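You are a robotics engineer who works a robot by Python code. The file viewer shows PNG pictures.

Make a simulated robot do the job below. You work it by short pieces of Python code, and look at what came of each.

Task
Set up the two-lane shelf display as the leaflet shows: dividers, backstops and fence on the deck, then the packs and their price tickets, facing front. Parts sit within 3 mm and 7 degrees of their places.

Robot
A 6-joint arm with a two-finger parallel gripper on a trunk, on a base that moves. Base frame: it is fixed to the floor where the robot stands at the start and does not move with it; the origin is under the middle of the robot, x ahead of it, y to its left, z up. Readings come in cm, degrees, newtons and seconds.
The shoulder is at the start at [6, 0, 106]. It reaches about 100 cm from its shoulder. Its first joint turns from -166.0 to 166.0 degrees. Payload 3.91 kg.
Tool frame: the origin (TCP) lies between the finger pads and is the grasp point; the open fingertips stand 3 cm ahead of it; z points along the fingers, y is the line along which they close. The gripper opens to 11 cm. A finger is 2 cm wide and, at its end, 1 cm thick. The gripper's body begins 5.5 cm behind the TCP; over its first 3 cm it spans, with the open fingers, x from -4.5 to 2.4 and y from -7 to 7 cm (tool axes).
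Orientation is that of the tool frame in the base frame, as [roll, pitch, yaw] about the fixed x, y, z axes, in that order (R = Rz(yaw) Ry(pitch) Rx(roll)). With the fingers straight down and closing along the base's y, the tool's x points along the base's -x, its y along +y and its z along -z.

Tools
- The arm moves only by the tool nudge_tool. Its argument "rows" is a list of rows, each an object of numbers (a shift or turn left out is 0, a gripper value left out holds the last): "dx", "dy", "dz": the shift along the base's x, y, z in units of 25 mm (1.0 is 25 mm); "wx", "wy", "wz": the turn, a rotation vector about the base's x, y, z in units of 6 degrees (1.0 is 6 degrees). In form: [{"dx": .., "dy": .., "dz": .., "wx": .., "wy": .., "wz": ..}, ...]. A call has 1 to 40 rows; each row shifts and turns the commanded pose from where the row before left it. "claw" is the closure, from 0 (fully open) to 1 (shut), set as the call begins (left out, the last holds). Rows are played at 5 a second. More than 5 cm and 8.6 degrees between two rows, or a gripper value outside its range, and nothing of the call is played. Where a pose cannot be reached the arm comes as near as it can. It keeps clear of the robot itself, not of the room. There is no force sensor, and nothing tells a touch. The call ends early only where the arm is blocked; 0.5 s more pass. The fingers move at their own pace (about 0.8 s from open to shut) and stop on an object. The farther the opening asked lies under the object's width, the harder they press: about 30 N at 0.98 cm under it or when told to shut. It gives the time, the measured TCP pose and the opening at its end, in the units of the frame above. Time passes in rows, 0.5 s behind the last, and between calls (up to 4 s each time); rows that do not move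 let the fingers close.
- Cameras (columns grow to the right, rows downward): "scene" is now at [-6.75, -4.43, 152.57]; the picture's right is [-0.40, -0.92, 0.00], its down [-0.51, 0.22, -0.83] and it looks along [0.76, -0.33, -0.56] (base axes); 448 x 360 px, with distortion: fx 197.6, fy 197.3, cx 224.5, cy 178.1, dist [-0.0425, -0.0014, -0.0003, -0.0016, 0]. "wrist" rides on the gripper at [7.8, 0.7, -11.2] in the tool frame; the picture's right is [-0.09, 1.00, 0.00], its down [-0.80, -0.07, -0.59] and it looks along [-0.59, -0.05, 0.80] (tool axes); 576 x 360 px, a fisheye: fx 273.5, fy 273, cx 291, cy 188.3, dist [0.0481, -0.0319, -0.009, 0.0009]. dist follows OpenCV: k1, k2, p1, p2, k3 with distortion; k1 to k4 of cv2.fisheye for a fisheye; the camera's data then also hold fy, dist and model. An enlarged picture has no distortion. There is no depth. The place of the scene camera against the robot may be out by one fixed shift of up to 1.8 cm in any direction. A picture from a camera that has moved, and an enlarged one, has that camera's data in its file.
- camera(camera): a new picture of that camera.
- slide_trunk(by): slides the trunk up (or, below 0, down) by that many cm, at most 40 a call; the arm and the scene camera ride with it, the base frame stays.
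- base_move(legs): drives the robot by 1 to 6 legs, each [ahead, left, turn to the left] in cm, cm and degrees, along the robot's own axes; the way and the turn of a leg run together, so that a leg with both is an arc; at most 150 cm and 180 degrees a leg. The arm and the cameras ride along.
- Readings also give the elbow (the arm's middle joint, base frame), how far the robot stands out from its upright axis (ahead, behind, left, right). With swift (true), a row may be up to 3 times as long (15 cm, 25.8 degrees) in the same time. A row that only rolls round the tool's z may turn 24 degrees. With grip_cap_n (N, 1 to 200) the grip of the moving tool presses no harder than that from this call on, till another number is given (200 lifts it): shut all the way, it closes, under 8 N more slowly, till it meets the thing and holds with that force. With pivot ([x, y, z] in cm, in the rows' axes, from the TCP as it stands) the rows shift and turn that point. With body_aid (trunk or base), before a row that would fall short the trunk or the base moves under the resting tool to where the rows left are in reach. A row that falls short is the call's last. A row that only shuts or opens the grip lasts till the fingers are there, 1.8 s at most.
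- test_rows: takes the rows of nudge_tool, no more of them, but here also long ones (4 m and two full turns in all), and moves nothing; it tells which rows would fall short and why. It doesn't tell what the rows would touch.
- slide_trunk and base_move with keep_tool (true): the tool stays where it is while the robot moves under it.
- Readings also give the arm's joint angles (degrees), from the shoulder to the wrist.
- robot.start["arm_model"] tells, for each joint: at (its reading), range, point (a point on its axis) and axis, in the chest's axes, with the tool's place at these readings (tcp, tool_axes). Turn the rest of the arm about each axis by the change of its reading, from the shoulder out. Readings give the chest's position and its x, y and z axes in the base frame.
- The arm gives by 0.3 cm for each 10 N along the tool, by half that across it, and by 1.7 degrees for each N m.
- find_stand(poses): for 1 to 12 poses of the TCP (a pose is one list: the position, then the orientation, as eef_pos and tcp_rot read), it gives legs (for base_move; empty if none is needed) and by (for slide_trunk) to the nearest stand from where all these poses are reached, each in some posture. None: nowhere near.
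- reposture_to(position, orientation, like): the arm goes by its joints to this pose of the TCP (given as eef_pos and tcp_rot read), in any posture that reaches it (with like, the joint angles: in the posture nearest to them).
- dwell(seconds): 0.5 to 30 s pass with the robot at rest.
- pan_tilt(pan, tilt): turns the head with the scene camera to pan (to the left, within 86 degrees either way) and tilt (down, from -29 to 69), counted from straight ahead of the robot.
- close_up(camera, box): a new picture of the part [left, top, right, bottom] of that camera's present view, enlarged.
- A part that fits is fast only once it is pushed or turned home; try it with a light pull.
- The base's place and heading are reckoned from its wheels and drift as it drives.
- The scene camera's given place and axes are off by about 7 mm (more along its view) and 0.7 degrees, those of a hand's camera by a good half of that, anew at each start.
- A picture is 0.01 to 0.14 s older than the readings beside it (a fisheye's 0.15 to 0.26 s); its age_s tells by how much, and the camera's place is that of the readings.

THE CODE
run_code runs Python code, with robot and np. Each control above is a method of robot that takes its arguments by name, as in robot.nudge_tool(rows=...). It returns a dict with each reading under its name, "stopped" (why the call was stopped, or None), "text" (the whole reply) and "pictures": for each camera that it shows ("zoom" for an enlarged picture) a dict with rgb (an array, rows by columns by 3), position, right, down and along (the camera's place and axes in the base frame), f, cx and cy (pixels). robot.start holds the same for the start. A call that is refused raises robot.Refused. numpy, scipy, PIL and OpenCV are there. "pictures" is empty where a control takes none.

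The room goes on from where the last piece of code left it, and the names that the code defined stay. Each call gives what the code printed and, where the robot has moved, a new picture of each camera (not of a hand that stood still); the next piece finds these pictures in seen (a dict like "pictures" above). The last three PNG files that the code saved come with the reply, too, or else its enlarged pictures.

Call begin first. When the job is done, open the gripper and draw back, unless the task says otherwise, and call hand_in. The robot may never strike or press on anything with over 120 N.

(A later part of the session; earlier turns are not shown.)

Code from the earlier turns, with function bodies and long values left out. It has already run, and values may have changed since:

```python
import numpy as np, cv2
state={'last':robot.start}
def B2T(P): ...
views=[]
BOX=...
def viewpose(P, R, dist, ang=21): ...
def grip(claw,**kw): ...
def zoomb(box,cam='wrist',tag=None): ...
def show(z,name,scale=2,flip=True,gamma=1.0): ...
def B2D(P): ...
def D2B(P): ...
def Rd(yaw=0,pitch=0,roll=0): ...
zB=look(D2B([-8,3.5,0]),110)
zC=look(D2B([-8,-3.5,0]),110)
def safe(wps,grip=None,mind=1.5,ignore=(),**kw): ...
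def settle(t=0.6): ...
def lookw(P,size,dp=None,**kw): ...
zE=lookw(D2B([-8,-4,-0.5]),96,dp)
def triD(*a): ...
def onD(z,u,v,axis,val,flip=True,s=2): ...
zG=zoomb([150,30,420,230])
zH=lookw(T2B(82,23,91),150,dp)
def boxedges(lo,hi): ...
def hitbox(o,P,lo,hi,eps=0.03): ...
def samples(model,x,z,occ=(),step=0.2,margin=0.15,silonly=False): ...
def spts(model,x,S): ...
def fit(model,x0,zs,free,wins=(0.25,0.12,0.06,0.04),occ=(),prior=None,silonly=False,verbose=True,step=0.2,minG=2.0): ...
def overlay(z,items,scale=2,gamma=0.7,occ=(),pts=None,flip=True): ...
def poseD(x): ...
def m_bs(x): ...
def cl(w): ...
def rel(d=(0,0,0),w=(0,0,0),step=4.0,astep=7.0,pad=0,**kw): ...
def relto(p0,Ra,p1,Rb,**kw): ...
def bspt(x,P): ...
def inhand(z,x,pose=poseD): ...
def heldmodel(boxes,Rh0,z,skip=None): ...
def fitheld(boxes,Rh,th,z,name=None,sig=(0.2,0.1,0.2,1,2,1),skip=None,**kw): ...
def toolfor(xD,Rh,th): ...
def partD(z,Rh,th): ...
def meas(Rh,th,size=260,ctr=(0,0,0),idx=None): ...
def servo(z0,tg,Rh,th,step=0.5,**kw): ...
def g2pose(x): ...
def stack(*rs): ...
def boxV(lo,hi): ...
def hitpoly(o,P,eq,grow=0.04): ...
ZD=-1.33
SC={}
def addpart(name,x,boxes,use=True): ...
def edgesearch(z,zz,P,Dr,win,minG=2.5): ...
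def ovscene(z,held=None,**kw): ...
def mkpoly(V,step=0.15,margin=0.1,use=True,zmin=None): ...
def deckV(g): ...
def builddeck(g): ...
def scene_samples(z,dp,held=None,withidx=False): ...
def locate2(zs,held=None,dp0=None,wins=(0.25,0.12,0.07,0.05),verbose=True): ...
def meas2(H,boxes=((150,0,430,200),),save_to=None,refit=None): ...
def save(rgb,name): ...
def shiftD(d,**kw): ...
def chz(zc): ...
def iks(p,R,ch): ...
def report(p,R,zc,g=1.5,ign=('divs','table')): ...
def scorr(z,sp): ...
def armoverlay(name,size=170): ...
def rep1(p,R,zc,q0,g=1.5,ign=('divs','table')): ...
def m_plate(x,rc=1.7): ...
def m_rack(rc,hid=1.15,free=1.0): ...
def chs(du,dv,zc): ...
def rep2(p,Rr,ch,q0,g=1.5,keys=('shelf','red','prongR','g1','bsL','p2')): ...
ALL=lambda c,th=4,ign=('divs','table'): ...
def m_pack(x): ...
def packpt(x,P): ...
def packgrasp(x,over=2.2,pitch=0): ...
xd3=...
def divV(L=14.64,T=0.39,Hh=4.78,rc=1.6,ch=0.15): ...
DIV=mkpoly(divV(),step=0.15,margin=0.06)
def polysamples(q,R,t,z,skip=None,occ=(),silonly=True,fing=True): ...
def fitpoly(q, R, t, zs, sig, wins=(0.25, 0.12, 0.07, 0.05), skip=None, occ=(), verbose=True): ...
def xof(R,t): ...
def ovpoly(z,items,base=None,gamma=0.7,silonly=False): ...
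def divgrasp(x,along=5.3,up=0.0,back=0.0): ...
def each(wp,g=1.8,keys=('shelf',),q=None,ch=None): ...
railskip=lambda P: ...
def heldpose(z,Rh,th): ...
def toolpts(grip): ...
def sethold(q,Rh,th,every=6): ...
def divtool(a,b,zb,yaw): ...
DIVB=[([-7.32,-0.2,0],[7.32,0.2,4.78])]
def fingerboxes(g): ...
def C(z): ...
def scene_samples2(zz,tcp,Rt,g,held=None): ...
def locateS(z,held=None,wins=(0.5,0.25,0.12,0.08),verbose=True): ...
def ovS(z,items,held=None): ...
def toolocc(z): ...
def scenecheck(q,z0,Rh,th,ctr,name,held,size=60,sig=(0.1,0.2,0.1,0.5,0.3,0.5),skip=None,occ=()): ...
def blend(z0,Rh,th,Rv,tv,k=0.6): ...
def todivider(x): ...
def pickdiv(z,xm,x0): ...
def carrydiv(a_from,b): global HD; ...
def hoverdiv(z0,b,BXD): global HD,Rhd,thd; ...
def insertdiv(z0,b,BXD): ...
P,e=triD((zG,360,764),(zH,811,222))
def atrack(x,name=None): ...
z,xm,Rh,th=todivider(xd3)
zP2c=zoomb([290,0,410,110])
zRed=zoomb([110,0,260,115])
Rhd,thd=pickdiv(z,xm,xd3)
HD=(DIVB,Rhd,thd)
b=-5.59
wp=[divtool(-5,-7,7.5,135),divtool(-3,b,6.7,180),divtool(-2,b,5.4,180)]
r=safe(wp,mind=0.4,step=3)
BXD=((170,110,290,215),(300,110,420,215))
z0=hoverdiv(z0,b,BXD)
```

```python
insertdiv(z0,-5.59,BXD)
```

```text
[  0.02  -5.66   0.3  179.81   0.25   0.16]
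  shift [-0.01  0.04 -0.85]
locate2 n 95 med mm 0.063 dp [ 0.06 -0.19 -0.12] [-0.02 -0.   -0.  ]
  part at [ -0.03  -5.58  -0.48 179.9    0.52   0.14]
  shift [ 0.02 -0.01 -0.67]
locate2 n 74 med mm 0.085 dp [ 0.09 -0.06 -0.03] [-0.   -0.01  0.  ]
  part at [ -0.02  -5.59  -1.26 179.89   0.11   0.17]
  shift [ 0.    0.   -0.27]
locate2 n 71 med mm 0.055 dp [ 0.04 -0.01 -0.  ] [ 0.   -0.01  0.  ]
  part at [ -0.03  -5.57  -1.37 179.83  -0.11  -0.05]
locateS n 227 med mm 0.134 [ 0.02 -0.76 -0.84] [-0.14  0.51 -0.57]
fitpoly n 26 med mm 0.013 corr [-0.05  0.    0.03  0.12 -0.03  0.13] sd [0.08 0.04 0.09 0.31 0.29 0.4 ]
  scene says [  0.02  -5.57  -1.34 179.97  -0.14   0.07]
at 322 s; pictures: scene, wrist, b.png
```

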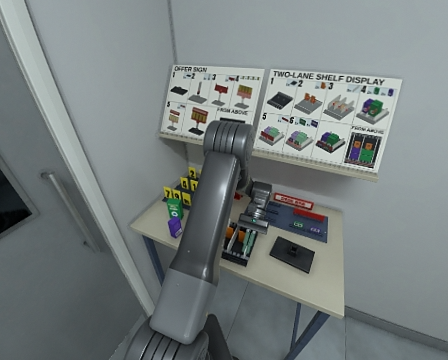

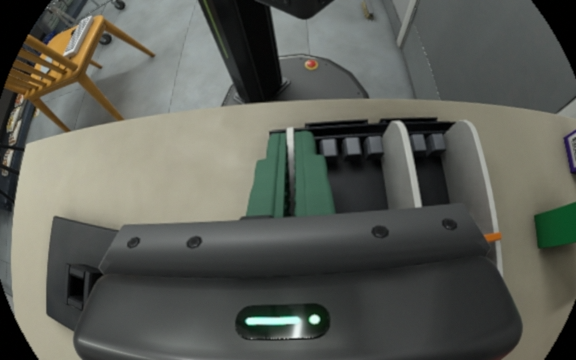

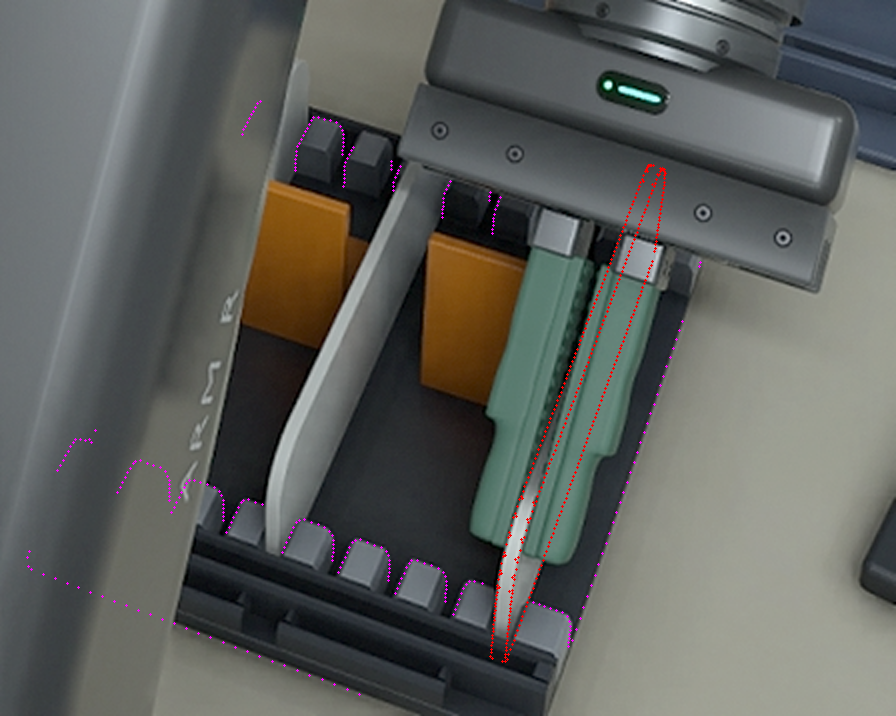

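```python
shiftD([0,0,0.2],step=0.1);r=grip(cl(1.8));sethold(None,None,None)
shiftD([-1.0,0,3.2],step=1.0);shiftD([-2,0,3.5],step=2)
SC['divR']=mkpoly(np.array(divV())+[0,-5.59,ZD],use=False);BOX['dR']=([52,22.6,88],[66.8,23.5,93.5])
r=grip(0.0)
R=Rd(35,5);r=safe([(D2B([-4,-3,16]),Rd(10,-20)),(viewpose(D2B([0,0,1]),R,29),R)]);settle()
zN=lookw(D2B([0,0,1]),200);dp=locate2(zN)
its=[]
for b in (5.59,0.8,-5.59):
    Rv,tv=fitpoly(DIV,*poseD([0,b,ZD,0,0,0]),[zN],[0.2,0.05,0.3,2,1,0.3],skip=lambda P:P[:,2]<1.6);print(xof(Rv,tv));its.append((DIV,Rv,tv))
save(ovpoly(zN,its),'a.png')
```

```text
shift [0.  0.  0.2]
  shift [-1.   0.   3.2]
  shift [-2.   0.   3.5]
q end [ 38.56  21.73   0.   100.27   2.76  53.53 -28.53] {}
t 329.7 pos [56.08, -24.02, 105.93] rot [-179.9, -20.2, 143.5] grip 10.96 J [38.1, 31.9, 0.0, 89.0, -0.7, 79.1, -1.4] stopped None
t 331.3 pos [57.12, -23.84, 106.66] rot [180.0, 5.2, 168.8] grip 10.96 J [38.7, 21.5, 0.0, 100.3, 2.9, 53.5, -29.0] stopped None
locate2 n 384 med mm 0.116 dp [-0.12 -0.04 -0.14] [-0.05 -0.06  0.05]
fitpoly n 126 med mm 0.002 corr [-0.04  0.01 -0.03  0.51  0.19  0.02] sd [0.03 0.04 0.06 0.44 0.34 0.16]
[-0.04  5.6  -1.36  0.02  0.19  0.51]
fitpoly n 128 med mm 0.003 corr [-0.02  0.01 -0.1  -0.22  0.19  0.3 ] sd [0.04 0.03 0.07 0.35 0.43 0.12]
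[-0.02  0.81 -1.43  0.3   0.19 -0.22]
fitpoly n 128 med mm 0.012 corr [ 0.01 -0.03 -0.1  -0.52  0.1  -0.04] sd [0.07 0.02 0.13 0.26 0.81 0.05]
[ 0.01 -5.62 -1.43 -0.04  0.1  -0.52]
at 332 s; pictures: scene, wrist, a.png
```

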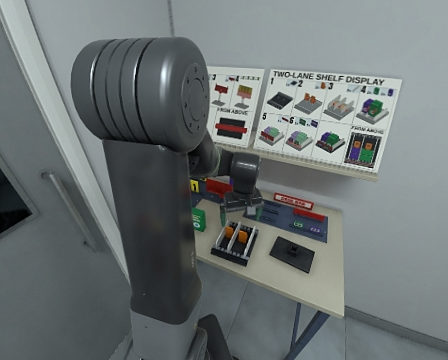

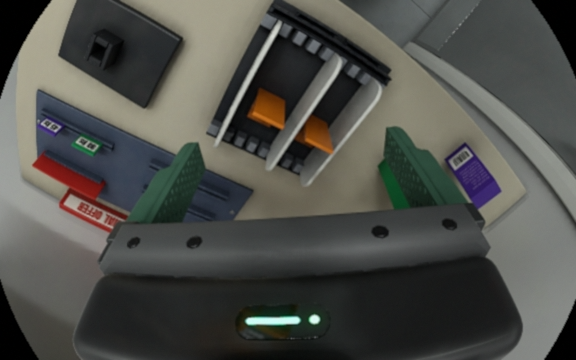

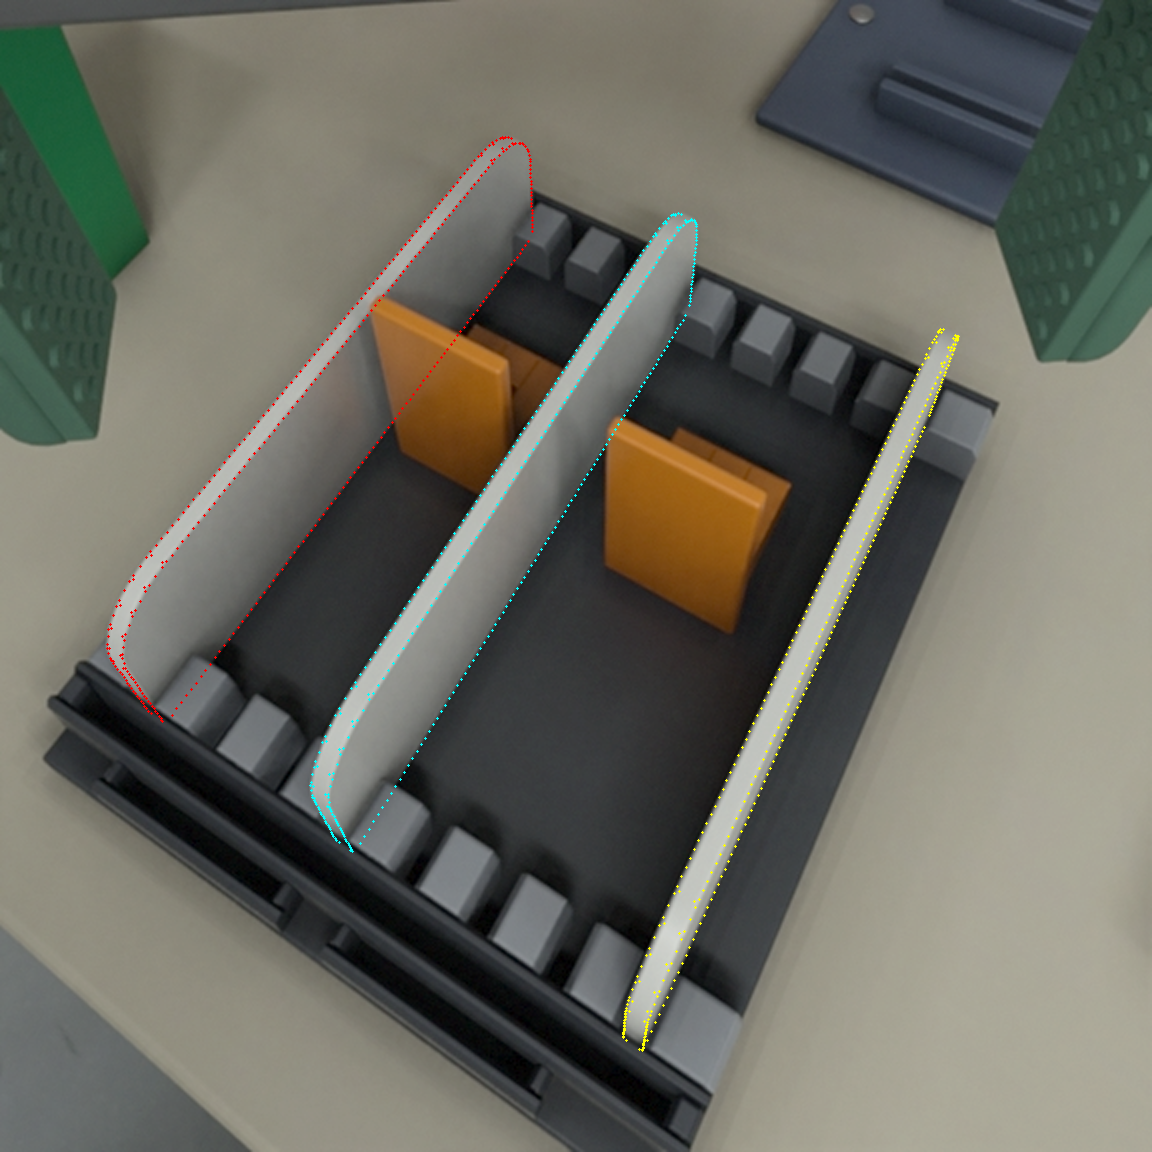

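```python
r=safe([(D2B([9,-23,13]),Rd(2,18))]);settle()
zO0=lookw(D2B([6,-3,0]),110);dp=locate2(zO0)
zO=lookw(D2B([24,-26,0.5]),130,dp);zOt=lookw(D2B([16.4,-25.7,0.5]),130,dp)
r=safe([(D2B([9,-13,12]),Rd(-38,18))]);settle()
zQ0=lookw(D2B([5,-1,0]),130);dp=locate2(zQ0)
zQ=lookw(D2B([24,-26,0.5]),130,dp);zQt=lookw(D2B([16.4,-25.7,0.5]),130,dp)
mf=m_rack(0.0,1.25,0.4)
xf=fit(mf,[24.6,-26.1,-1.5,87.7,0,0,13.0,0.39,4.0],[zO,zQ],[0,1,2,3,6,8],silonly=True,wins=(0.5,0.3,0.15,0.08,0.05),prior=[(2,-1.53,0.03)])
save(overlay(zO,[(mf,xf)]),'a.png');save(overlay(zQ,[(mf,xf)]),'b.png');save(np.hstack([ovscene(zO0),ovscene(zQ0)]),'c.png')
```

```text
q end [ 63.56  38.57   0.    81.31   8.38  43.33 -24.24] {}
t 334.4 pos [50.6, -47.24, 102.66] rot [-179.8, 18.0, 135.6] grip 10.96 J [63.4, 38.4, 0.0, 81.9, 8.2, 42.8, -24.1] stopped None
locate2 n 94 med mm 0.139 dp [-0.02  0.15 -0.16] [ 0.    0.08 -0.05]
q end [ 47.44  37.06   0.    90.92 -17.46  38.77  49.53] {}
t 336.7 pos [57.76, -40.34, 102.35] rot [-179.9, 18.3, 95.5] grip 10.96 J [47.5, 36.6, 0.0, 91.2, -17.7, 38.9, 49.7] stopped None
locate2 n 24 med mm 0.199 dp [ 0.02  0.19 -0.05] [ 0.04 -0.    0.01]
fit n 133 med mm 0.104 x [24.33, -26.064, -1.498, 86.439, 0.0, 0.0, 13.068, 0.39, 4.118] sd [0.02, 0.01, 0.04, 0.16, 0.02, 0.04]
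at 337 s; pictures: scene, wrist, a.png, b.png, c.png
```

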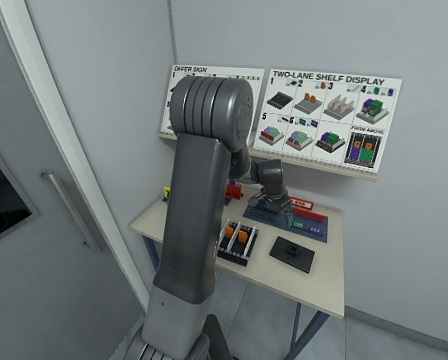

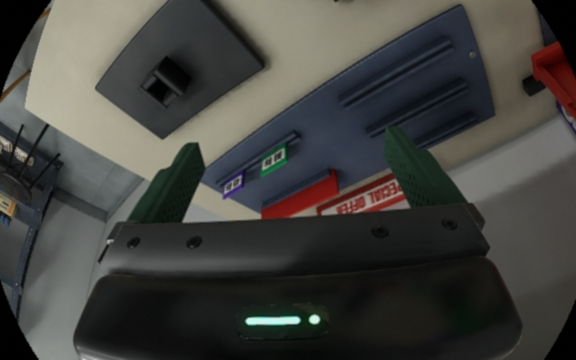

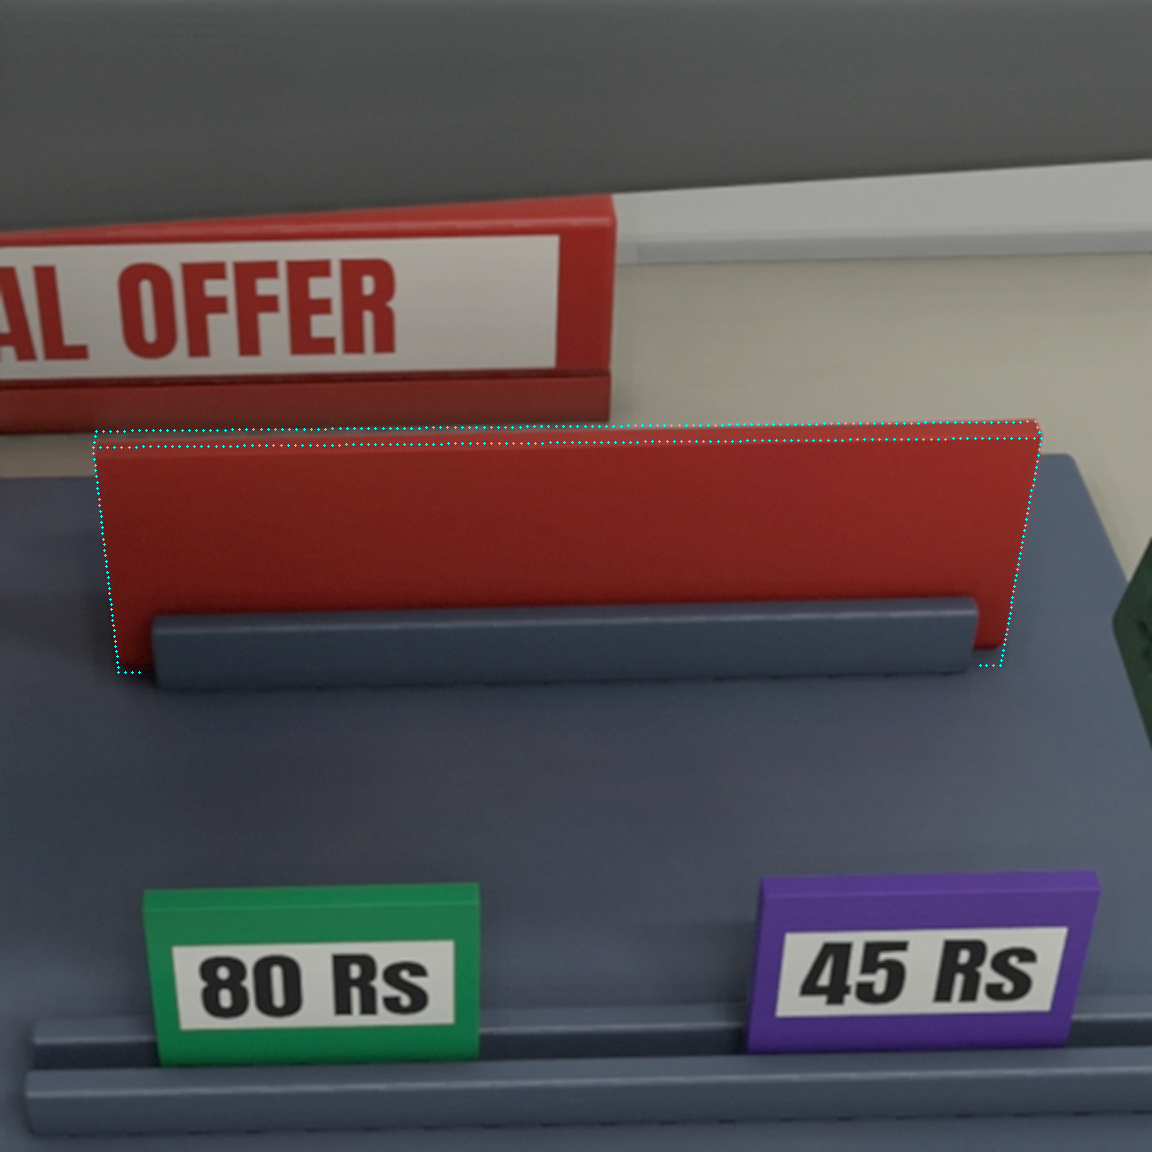

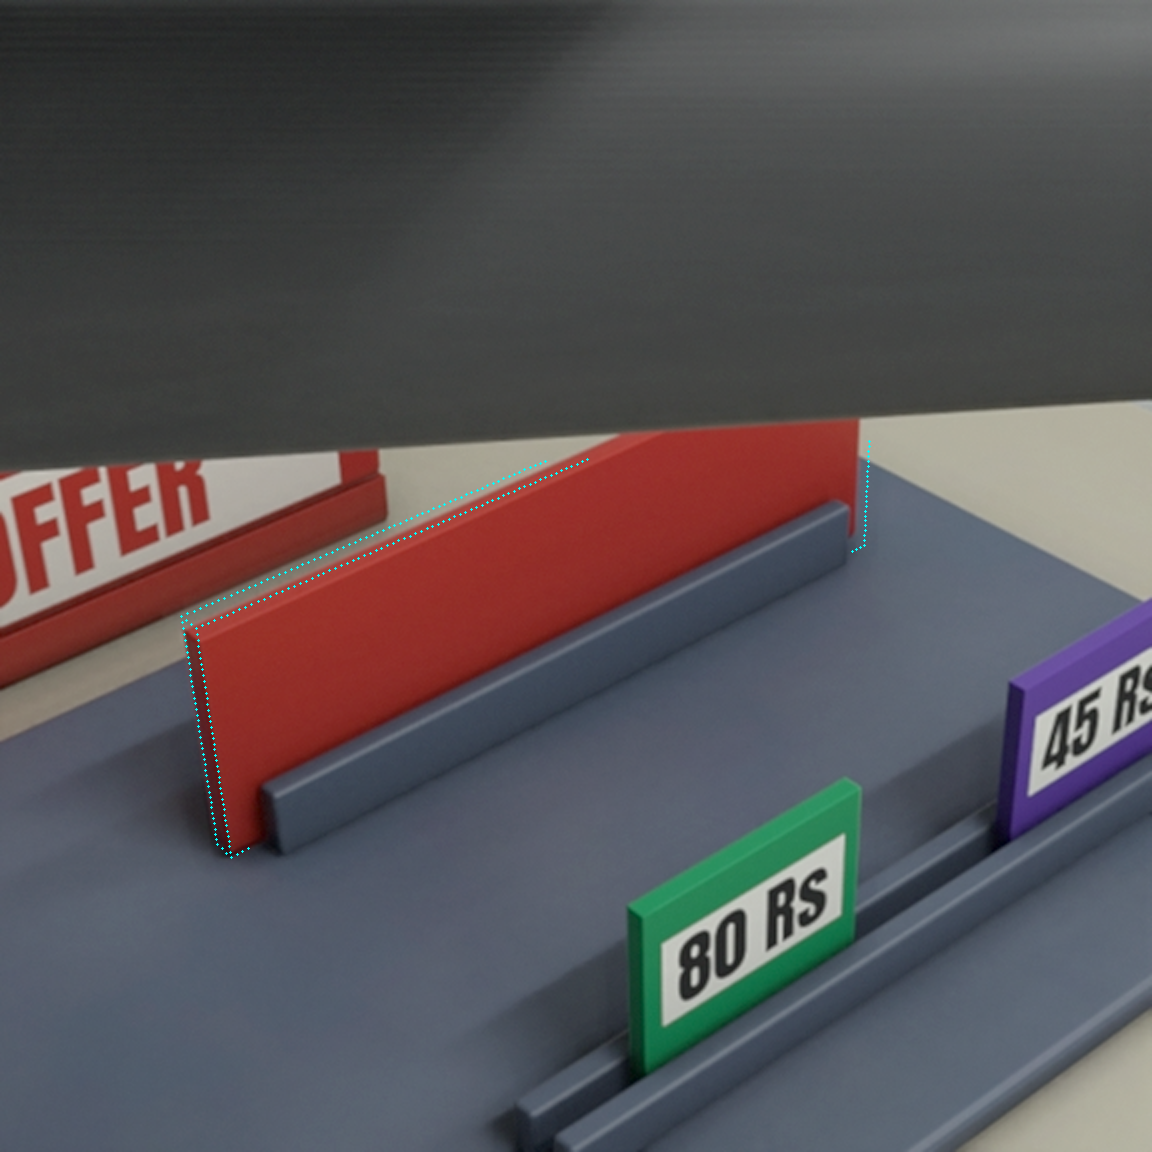

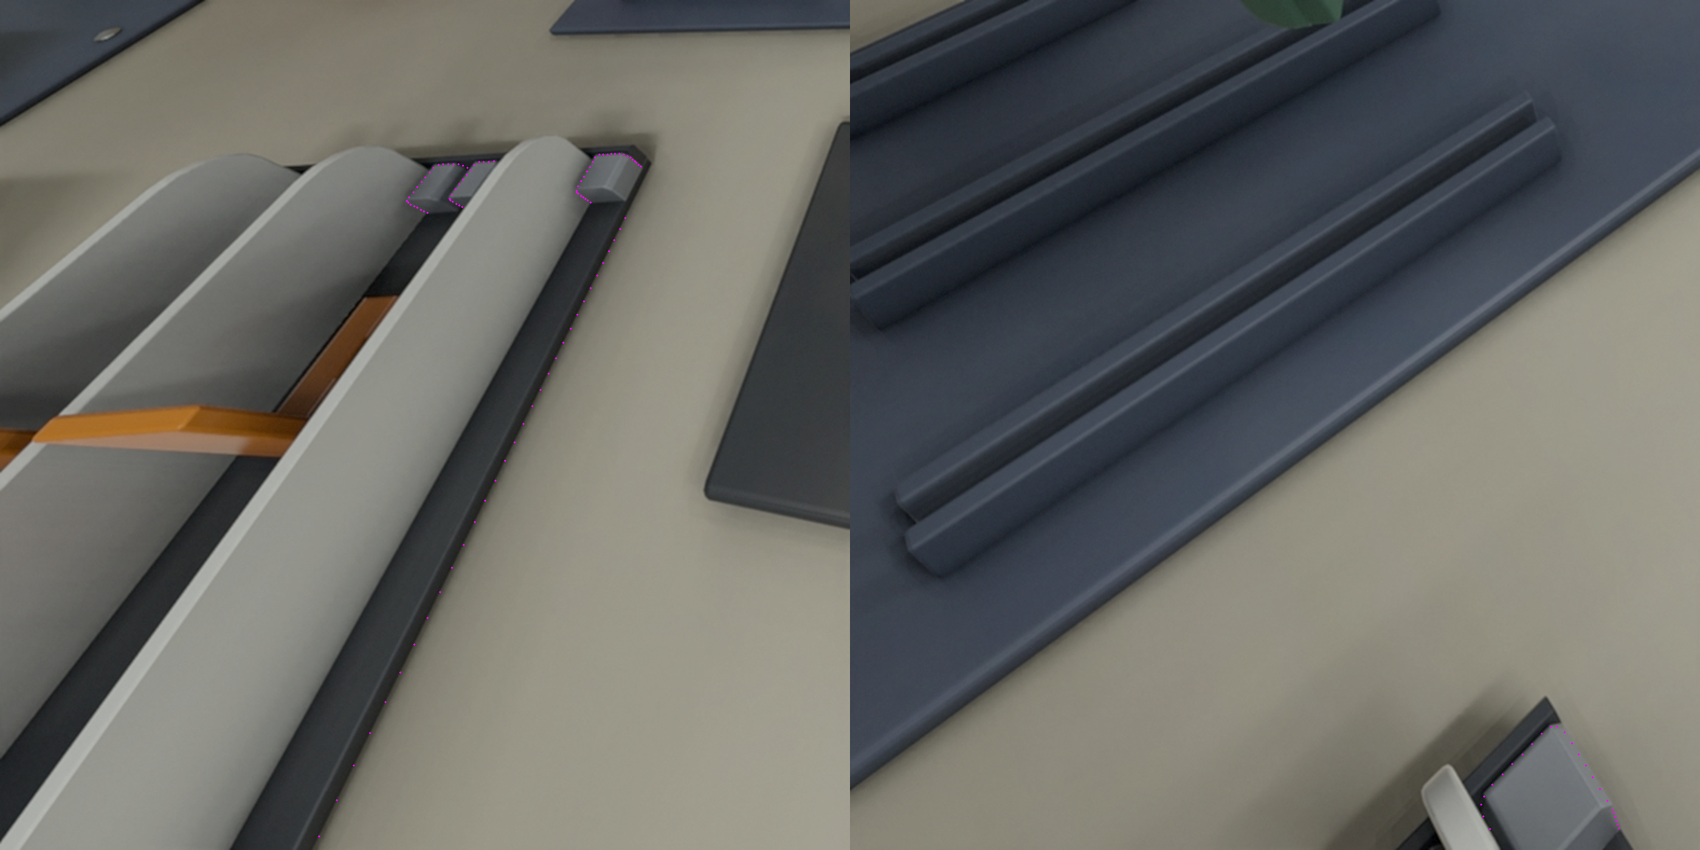

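```python
import inspect
show(zO,'a.png');show(zQ,'b.png');show(zOt,'c.png')
```

```text
at 337 s; pictures: a.png, b.png, c.png
```

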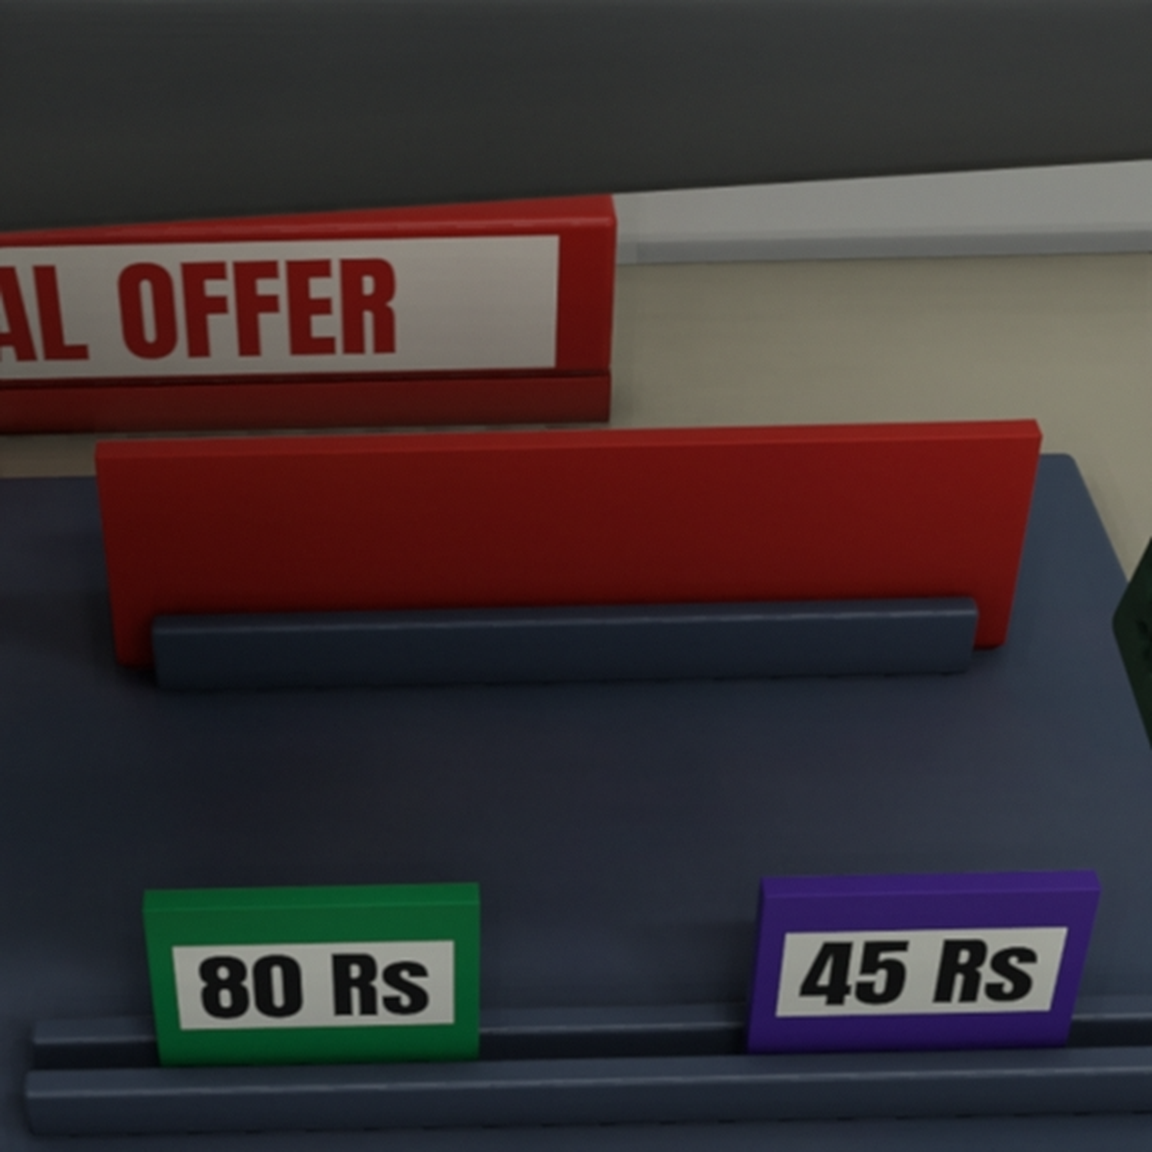

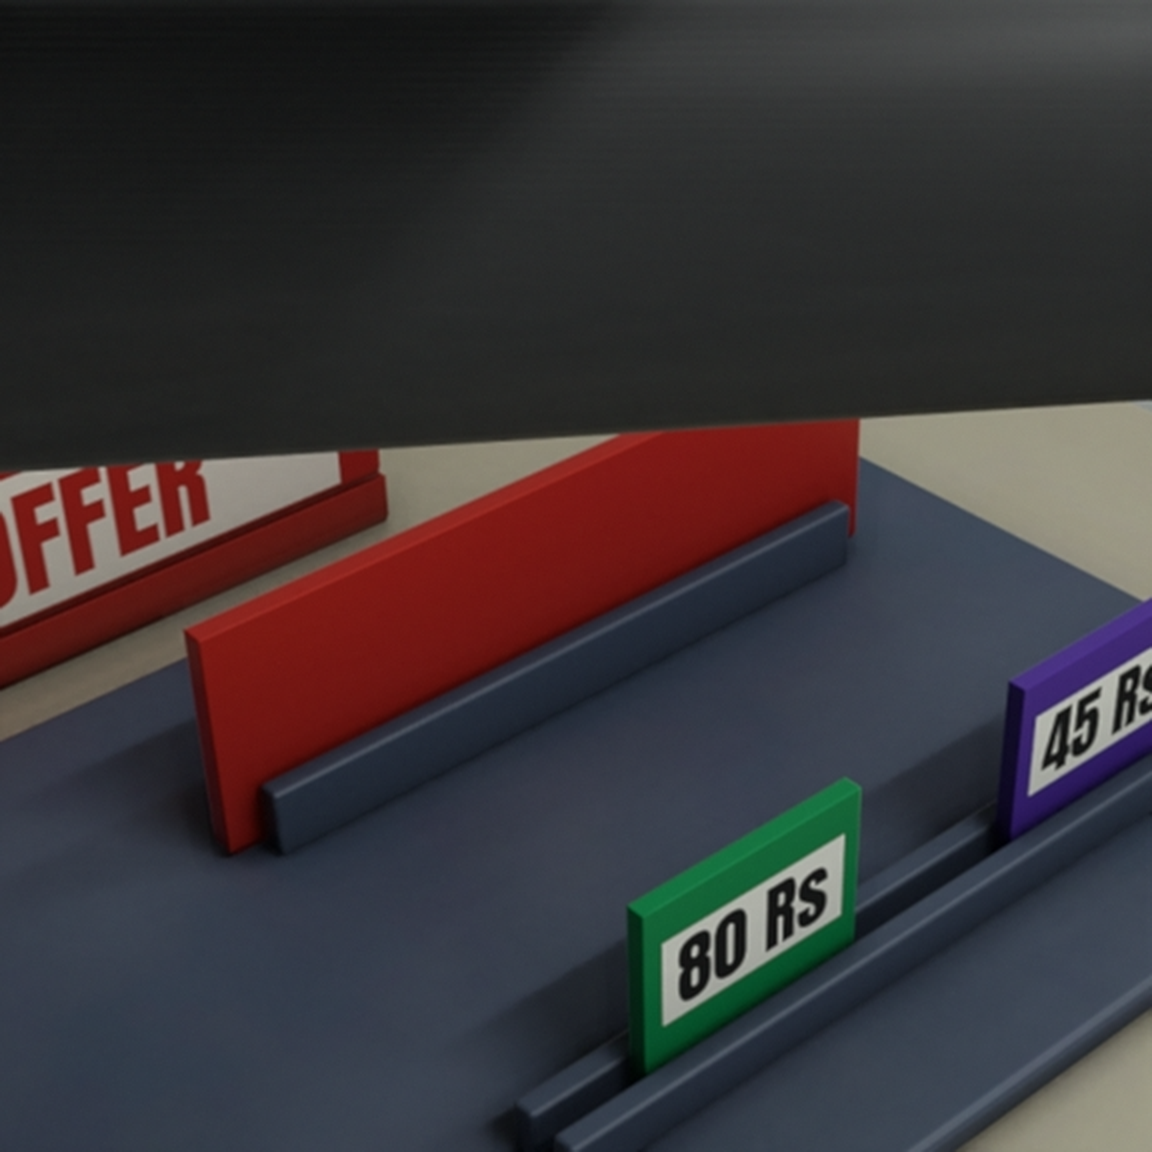

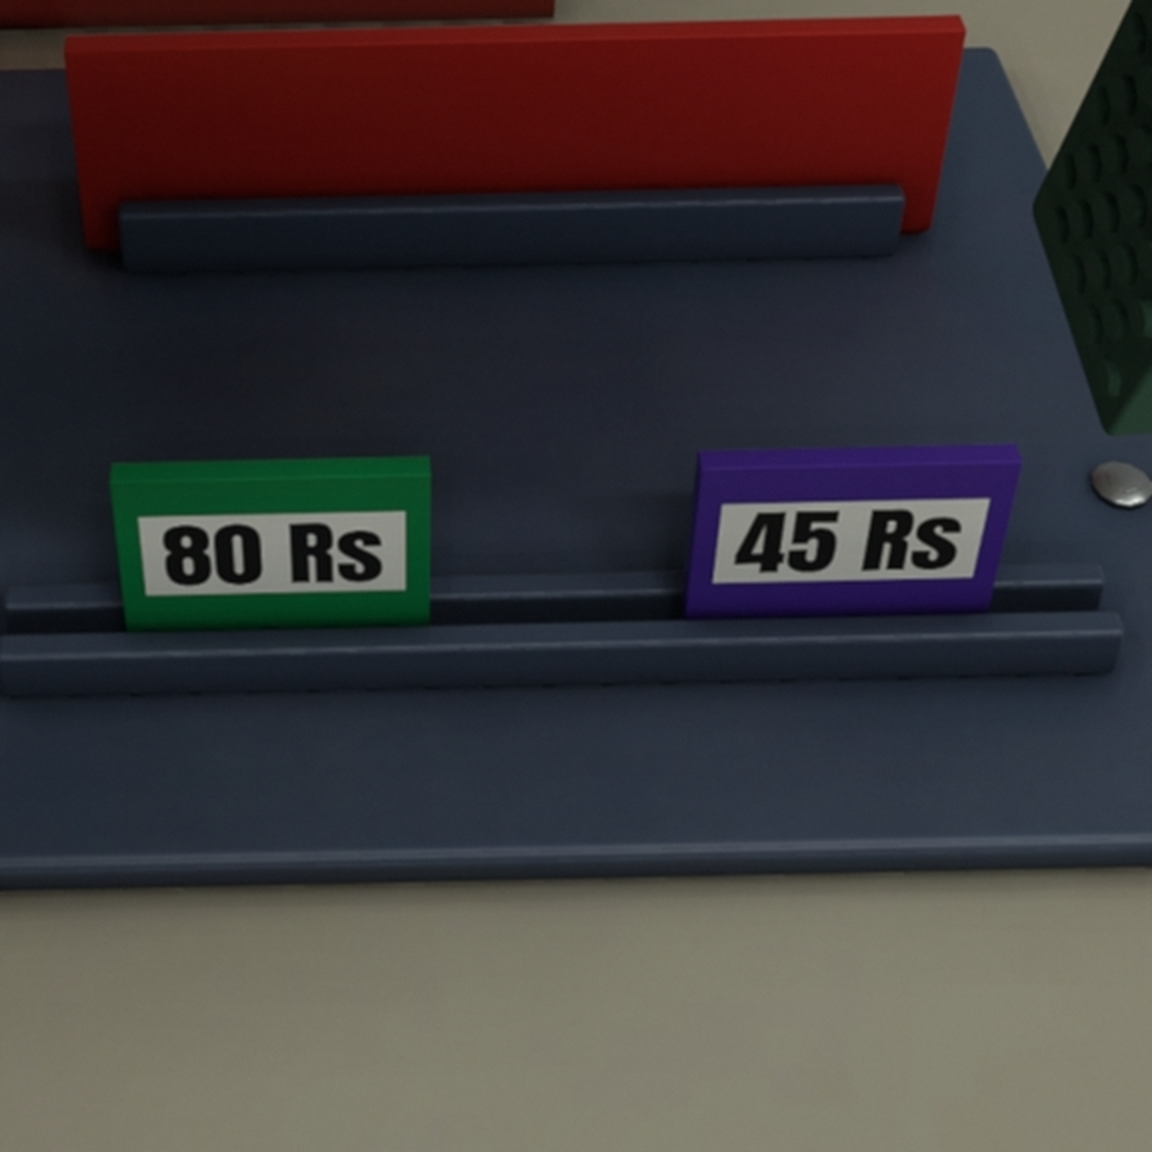

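```python
print('top left front',triD((zO,97,459),(zQ,200,640)))
print('top left back',triD((zO,96,442),(zQ,186,628)))
print('bottom left front',triD((zO,120,665),(zQ,231,854)))
print('bottom right',triD((zO,1004,643),(zQ,855,533)))
print('g ticket TL',triD((zO,143,911),(zQ,641,917)),'TR',triD((zO,480,903),(zQ,861,787)))
print('p ticket TL',triD((zO,760,897),(zQ,1025,689)))
for u,v in [(97,459),(1042,436),(120,665),(1004,643)]: print(onD(zO,u,v,2,2.3) , onD(zO,u,v,2,-1.5))
print(zO['dp'],zQ['dp'])
```

```text
top left front (array([ 24.55, -19.57,   2.4 ]), np.float64(0.0))
top left back (array([ 24.84, -19.55,   2.48]), np.float64(0.01))
bottom left front (array([ 24.59, -19.56,  -1.44]), np.float64(0.03))
bottom right (array([ 24.1 , -32.72,  -1.44]), np.float64(0.04))
g ticket TL (array([ 16.57, -20.43,   1.81]), np.float64(0.0)) TR (array([ 16.43, -24.23,   1.8 ]), np.float64(0.01))
p ticket TL (array([ 16.26, -27.37,   1.86]), np.float64(0.0))
[ 24.7  -19.55   2.3 ] [ 30.04 -18.94  -1.5 ]
[ 24.21 -32.77   2.3 ] [ 29.45 -34.83  -1.5 ]
[ 20.26 -20.06   2.3 ] [ 24.7  -19.55  -1.5 ]
[ 19.87 -31.05   2.3 ] [ 24.22 -32.77  -1.5 ]
[-0.02  0.15 -0.16  0.    0.   -0.  ] [ 0.02  0.19 -0.05  0.   -0.    0.  ]
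at 337 s; pictures: none, as the robot has not moved
```

```python
mf=m_rack(0.0,hid=1.2,free=0.45)
xf=np.array([24.53,-26.15,-1.46,87.9,0,0,13.18,0.39,3.83])
xf=fit(mf,xf,[zO,zOt,zQ],[0,1,2,3,6,7,8],wins=(0.15,0.1,0.06,0.04))
mt=m_rack(0.0,hid=1.15,free=0.0)
xtg=fit(mt,[16.66,-22.33,-1.46,87.9,0,0,3.8,0.35,3.28],[zO,zOt,zQ,zQt],[0,1,3,6,7,8],wins=(0.15,0.1,0.06,0.04))
xtp=fit(mt,[16.4,-29.25,-1.46,87.9,0,0,3.8,0.35,3.28],[zO,zOt,zQ,zQt],[0,1,3,6,7,8],wins=(0.15,0.1,0.06,0.04))
it=[(mf,xf),(mt,xtg),(mt,xtp)]
save(overlay(zOt,it),'a.png');save(overlay(zQ,it),'b.png');save(overlay(zQt,it),'c.png')
```

```text
fit n 465 med mm 0.074 x [24.484, -26.119, -1.43, 87.827, 0.0, 0.0, 13.167, 0.412, 3.844] sd [0.02, 0.01, 0.03, 0.06, 0.01, 0.01, 0.02]
fit n 260 med mm 0.107 x [16.635, -22.326, -1.46, 88.292, 0.0, 0.0, 3.788, 0.299, 3.257] sd [0.01, 0.01, 0.28, 0.01, 0.01, 0.01]
fit n 267 med mm 0.07 x [16.391, -29.325, -1.46, 88.138, 0.0, 0.0, 3.797, 0.295, 3.234] sd [0.01, 0.01, 0.26, 0.01, 0.01, 0.01]
at 337 s; pictures: a.png, b.png, c.png
```

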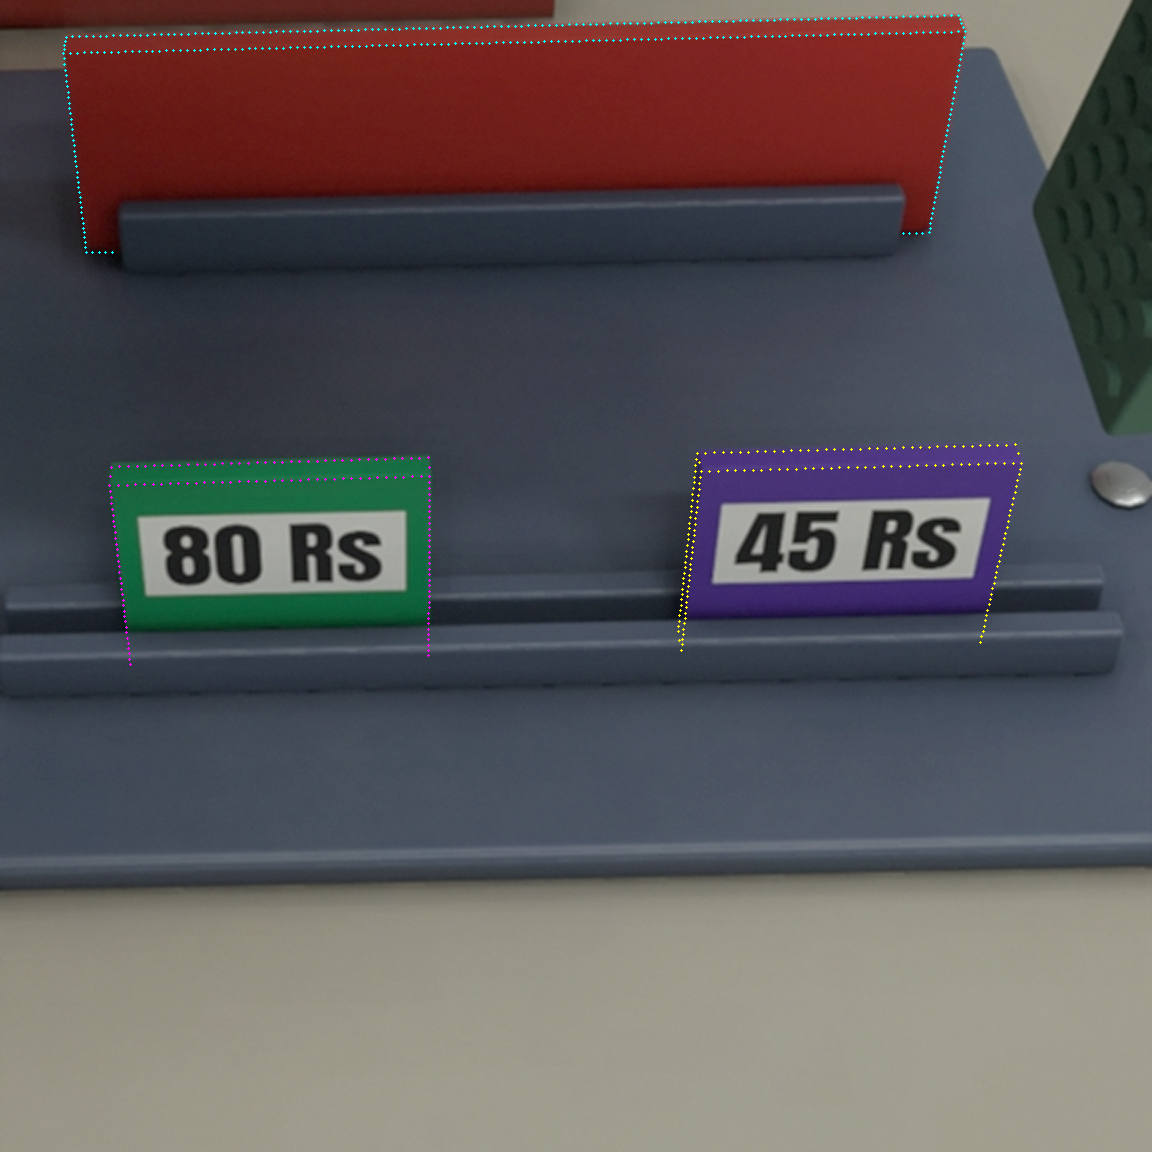

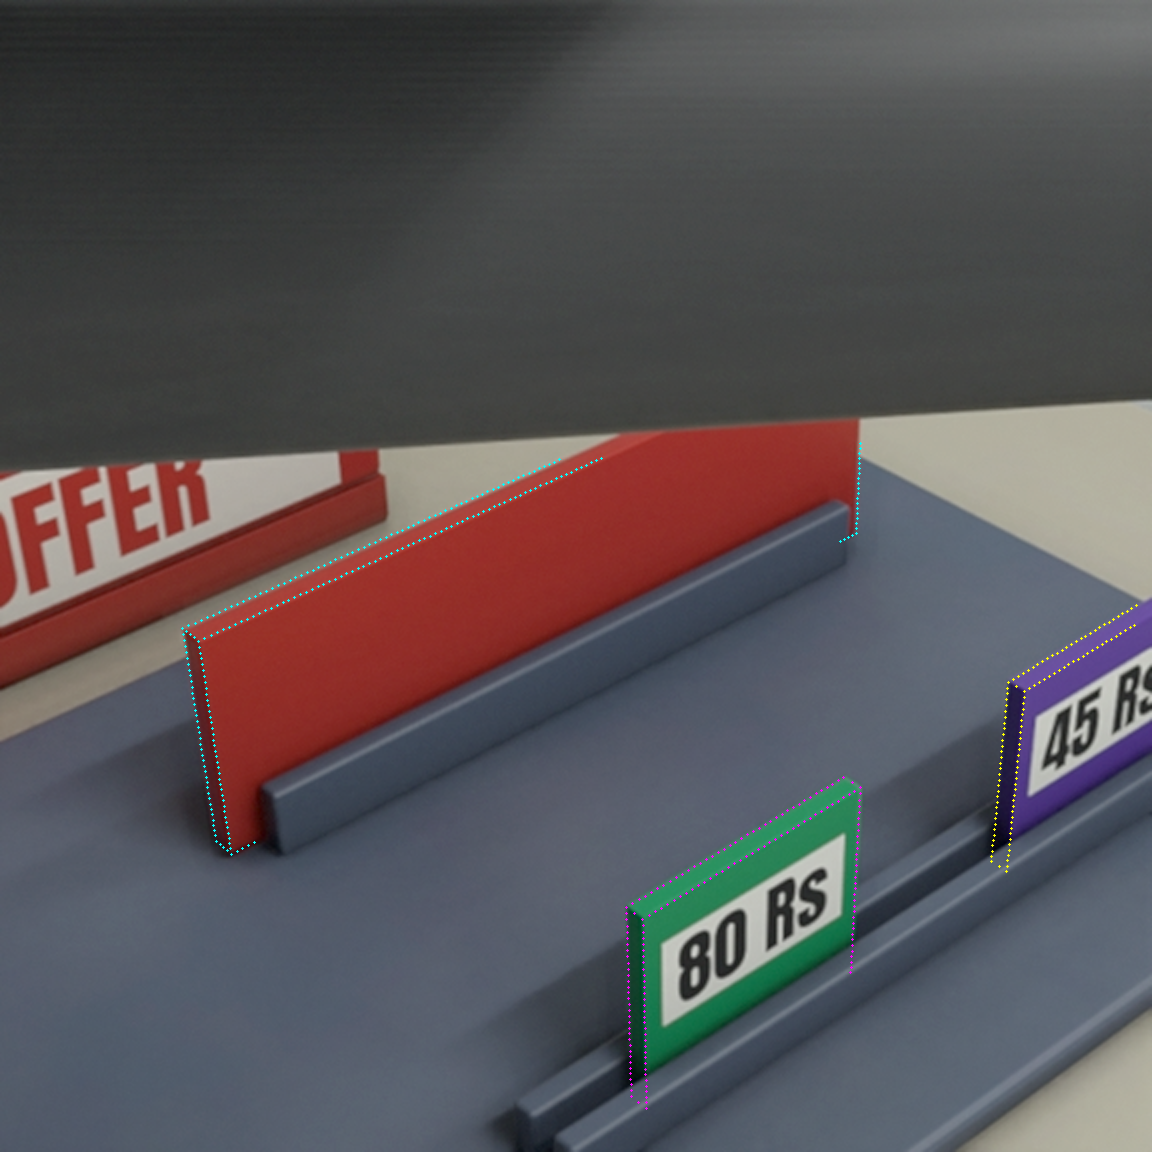

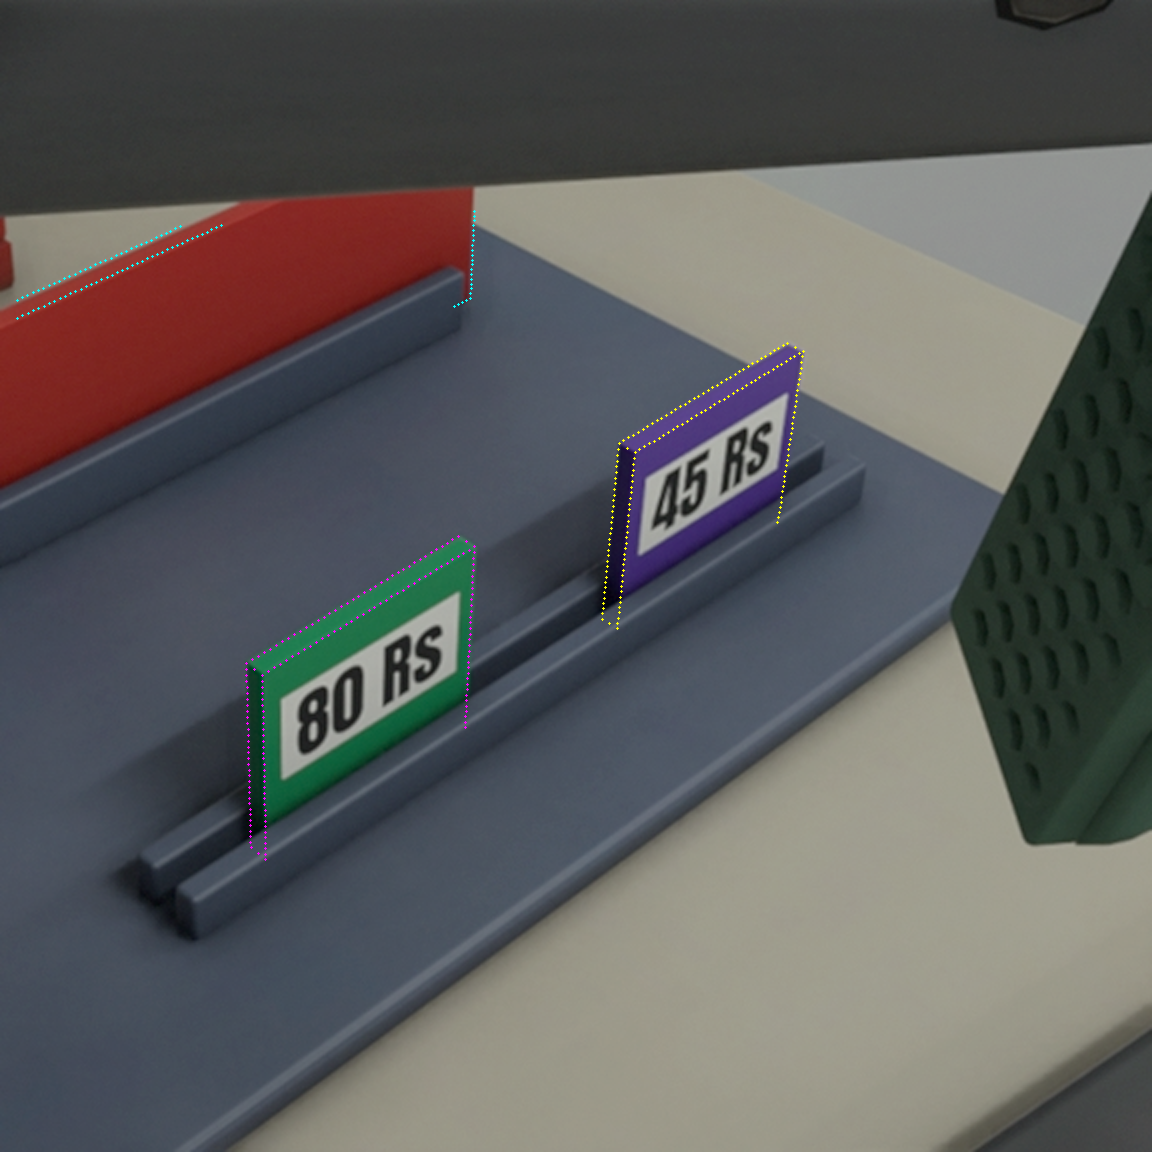

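```python
print(list(SC.keys()))
show(zB,'a.png',gamma=0.7);show(zC,'b.png',gamma=0.7);show(zE,'c.png',gamma=0.7)
for z in (zB,zC,zE): print(B2D(C(z)['position']),z.get('dp'))
```

```text
['t-1_-4', 't-1_-3', 't-1_-2', 't-1_-1', 't-1_0', 't-1_1', 't-1_2', 't-1_3', 't-1_4', 't1_-4', 't1_-3', 't1_-2', 't1_-1', 't1_0', 't1_1', 't1_2', 't1_3', 't1_4', 'pegL', 'pegR', 'plate', 'wallF', 'wallB', 'bsR_0', 'bsR_1', 'bsL_0', 'bsL_1', 'divL', 'divM', 'divR']
[-8.4   0.56 20.95] [ 0.06 -0.01 -0.06 -0.    0.    0.  ]
[-8.4   0.56 20.95] [ 0.06 -0.01 -0.06 -0.    0.    0.  ]
[-20.28 -18.86  17.91] [-0.13  0.07 -0.15 -0.   -0.   -0.  ]
at 337 s; pictures: a.png, b.png, c.png
```

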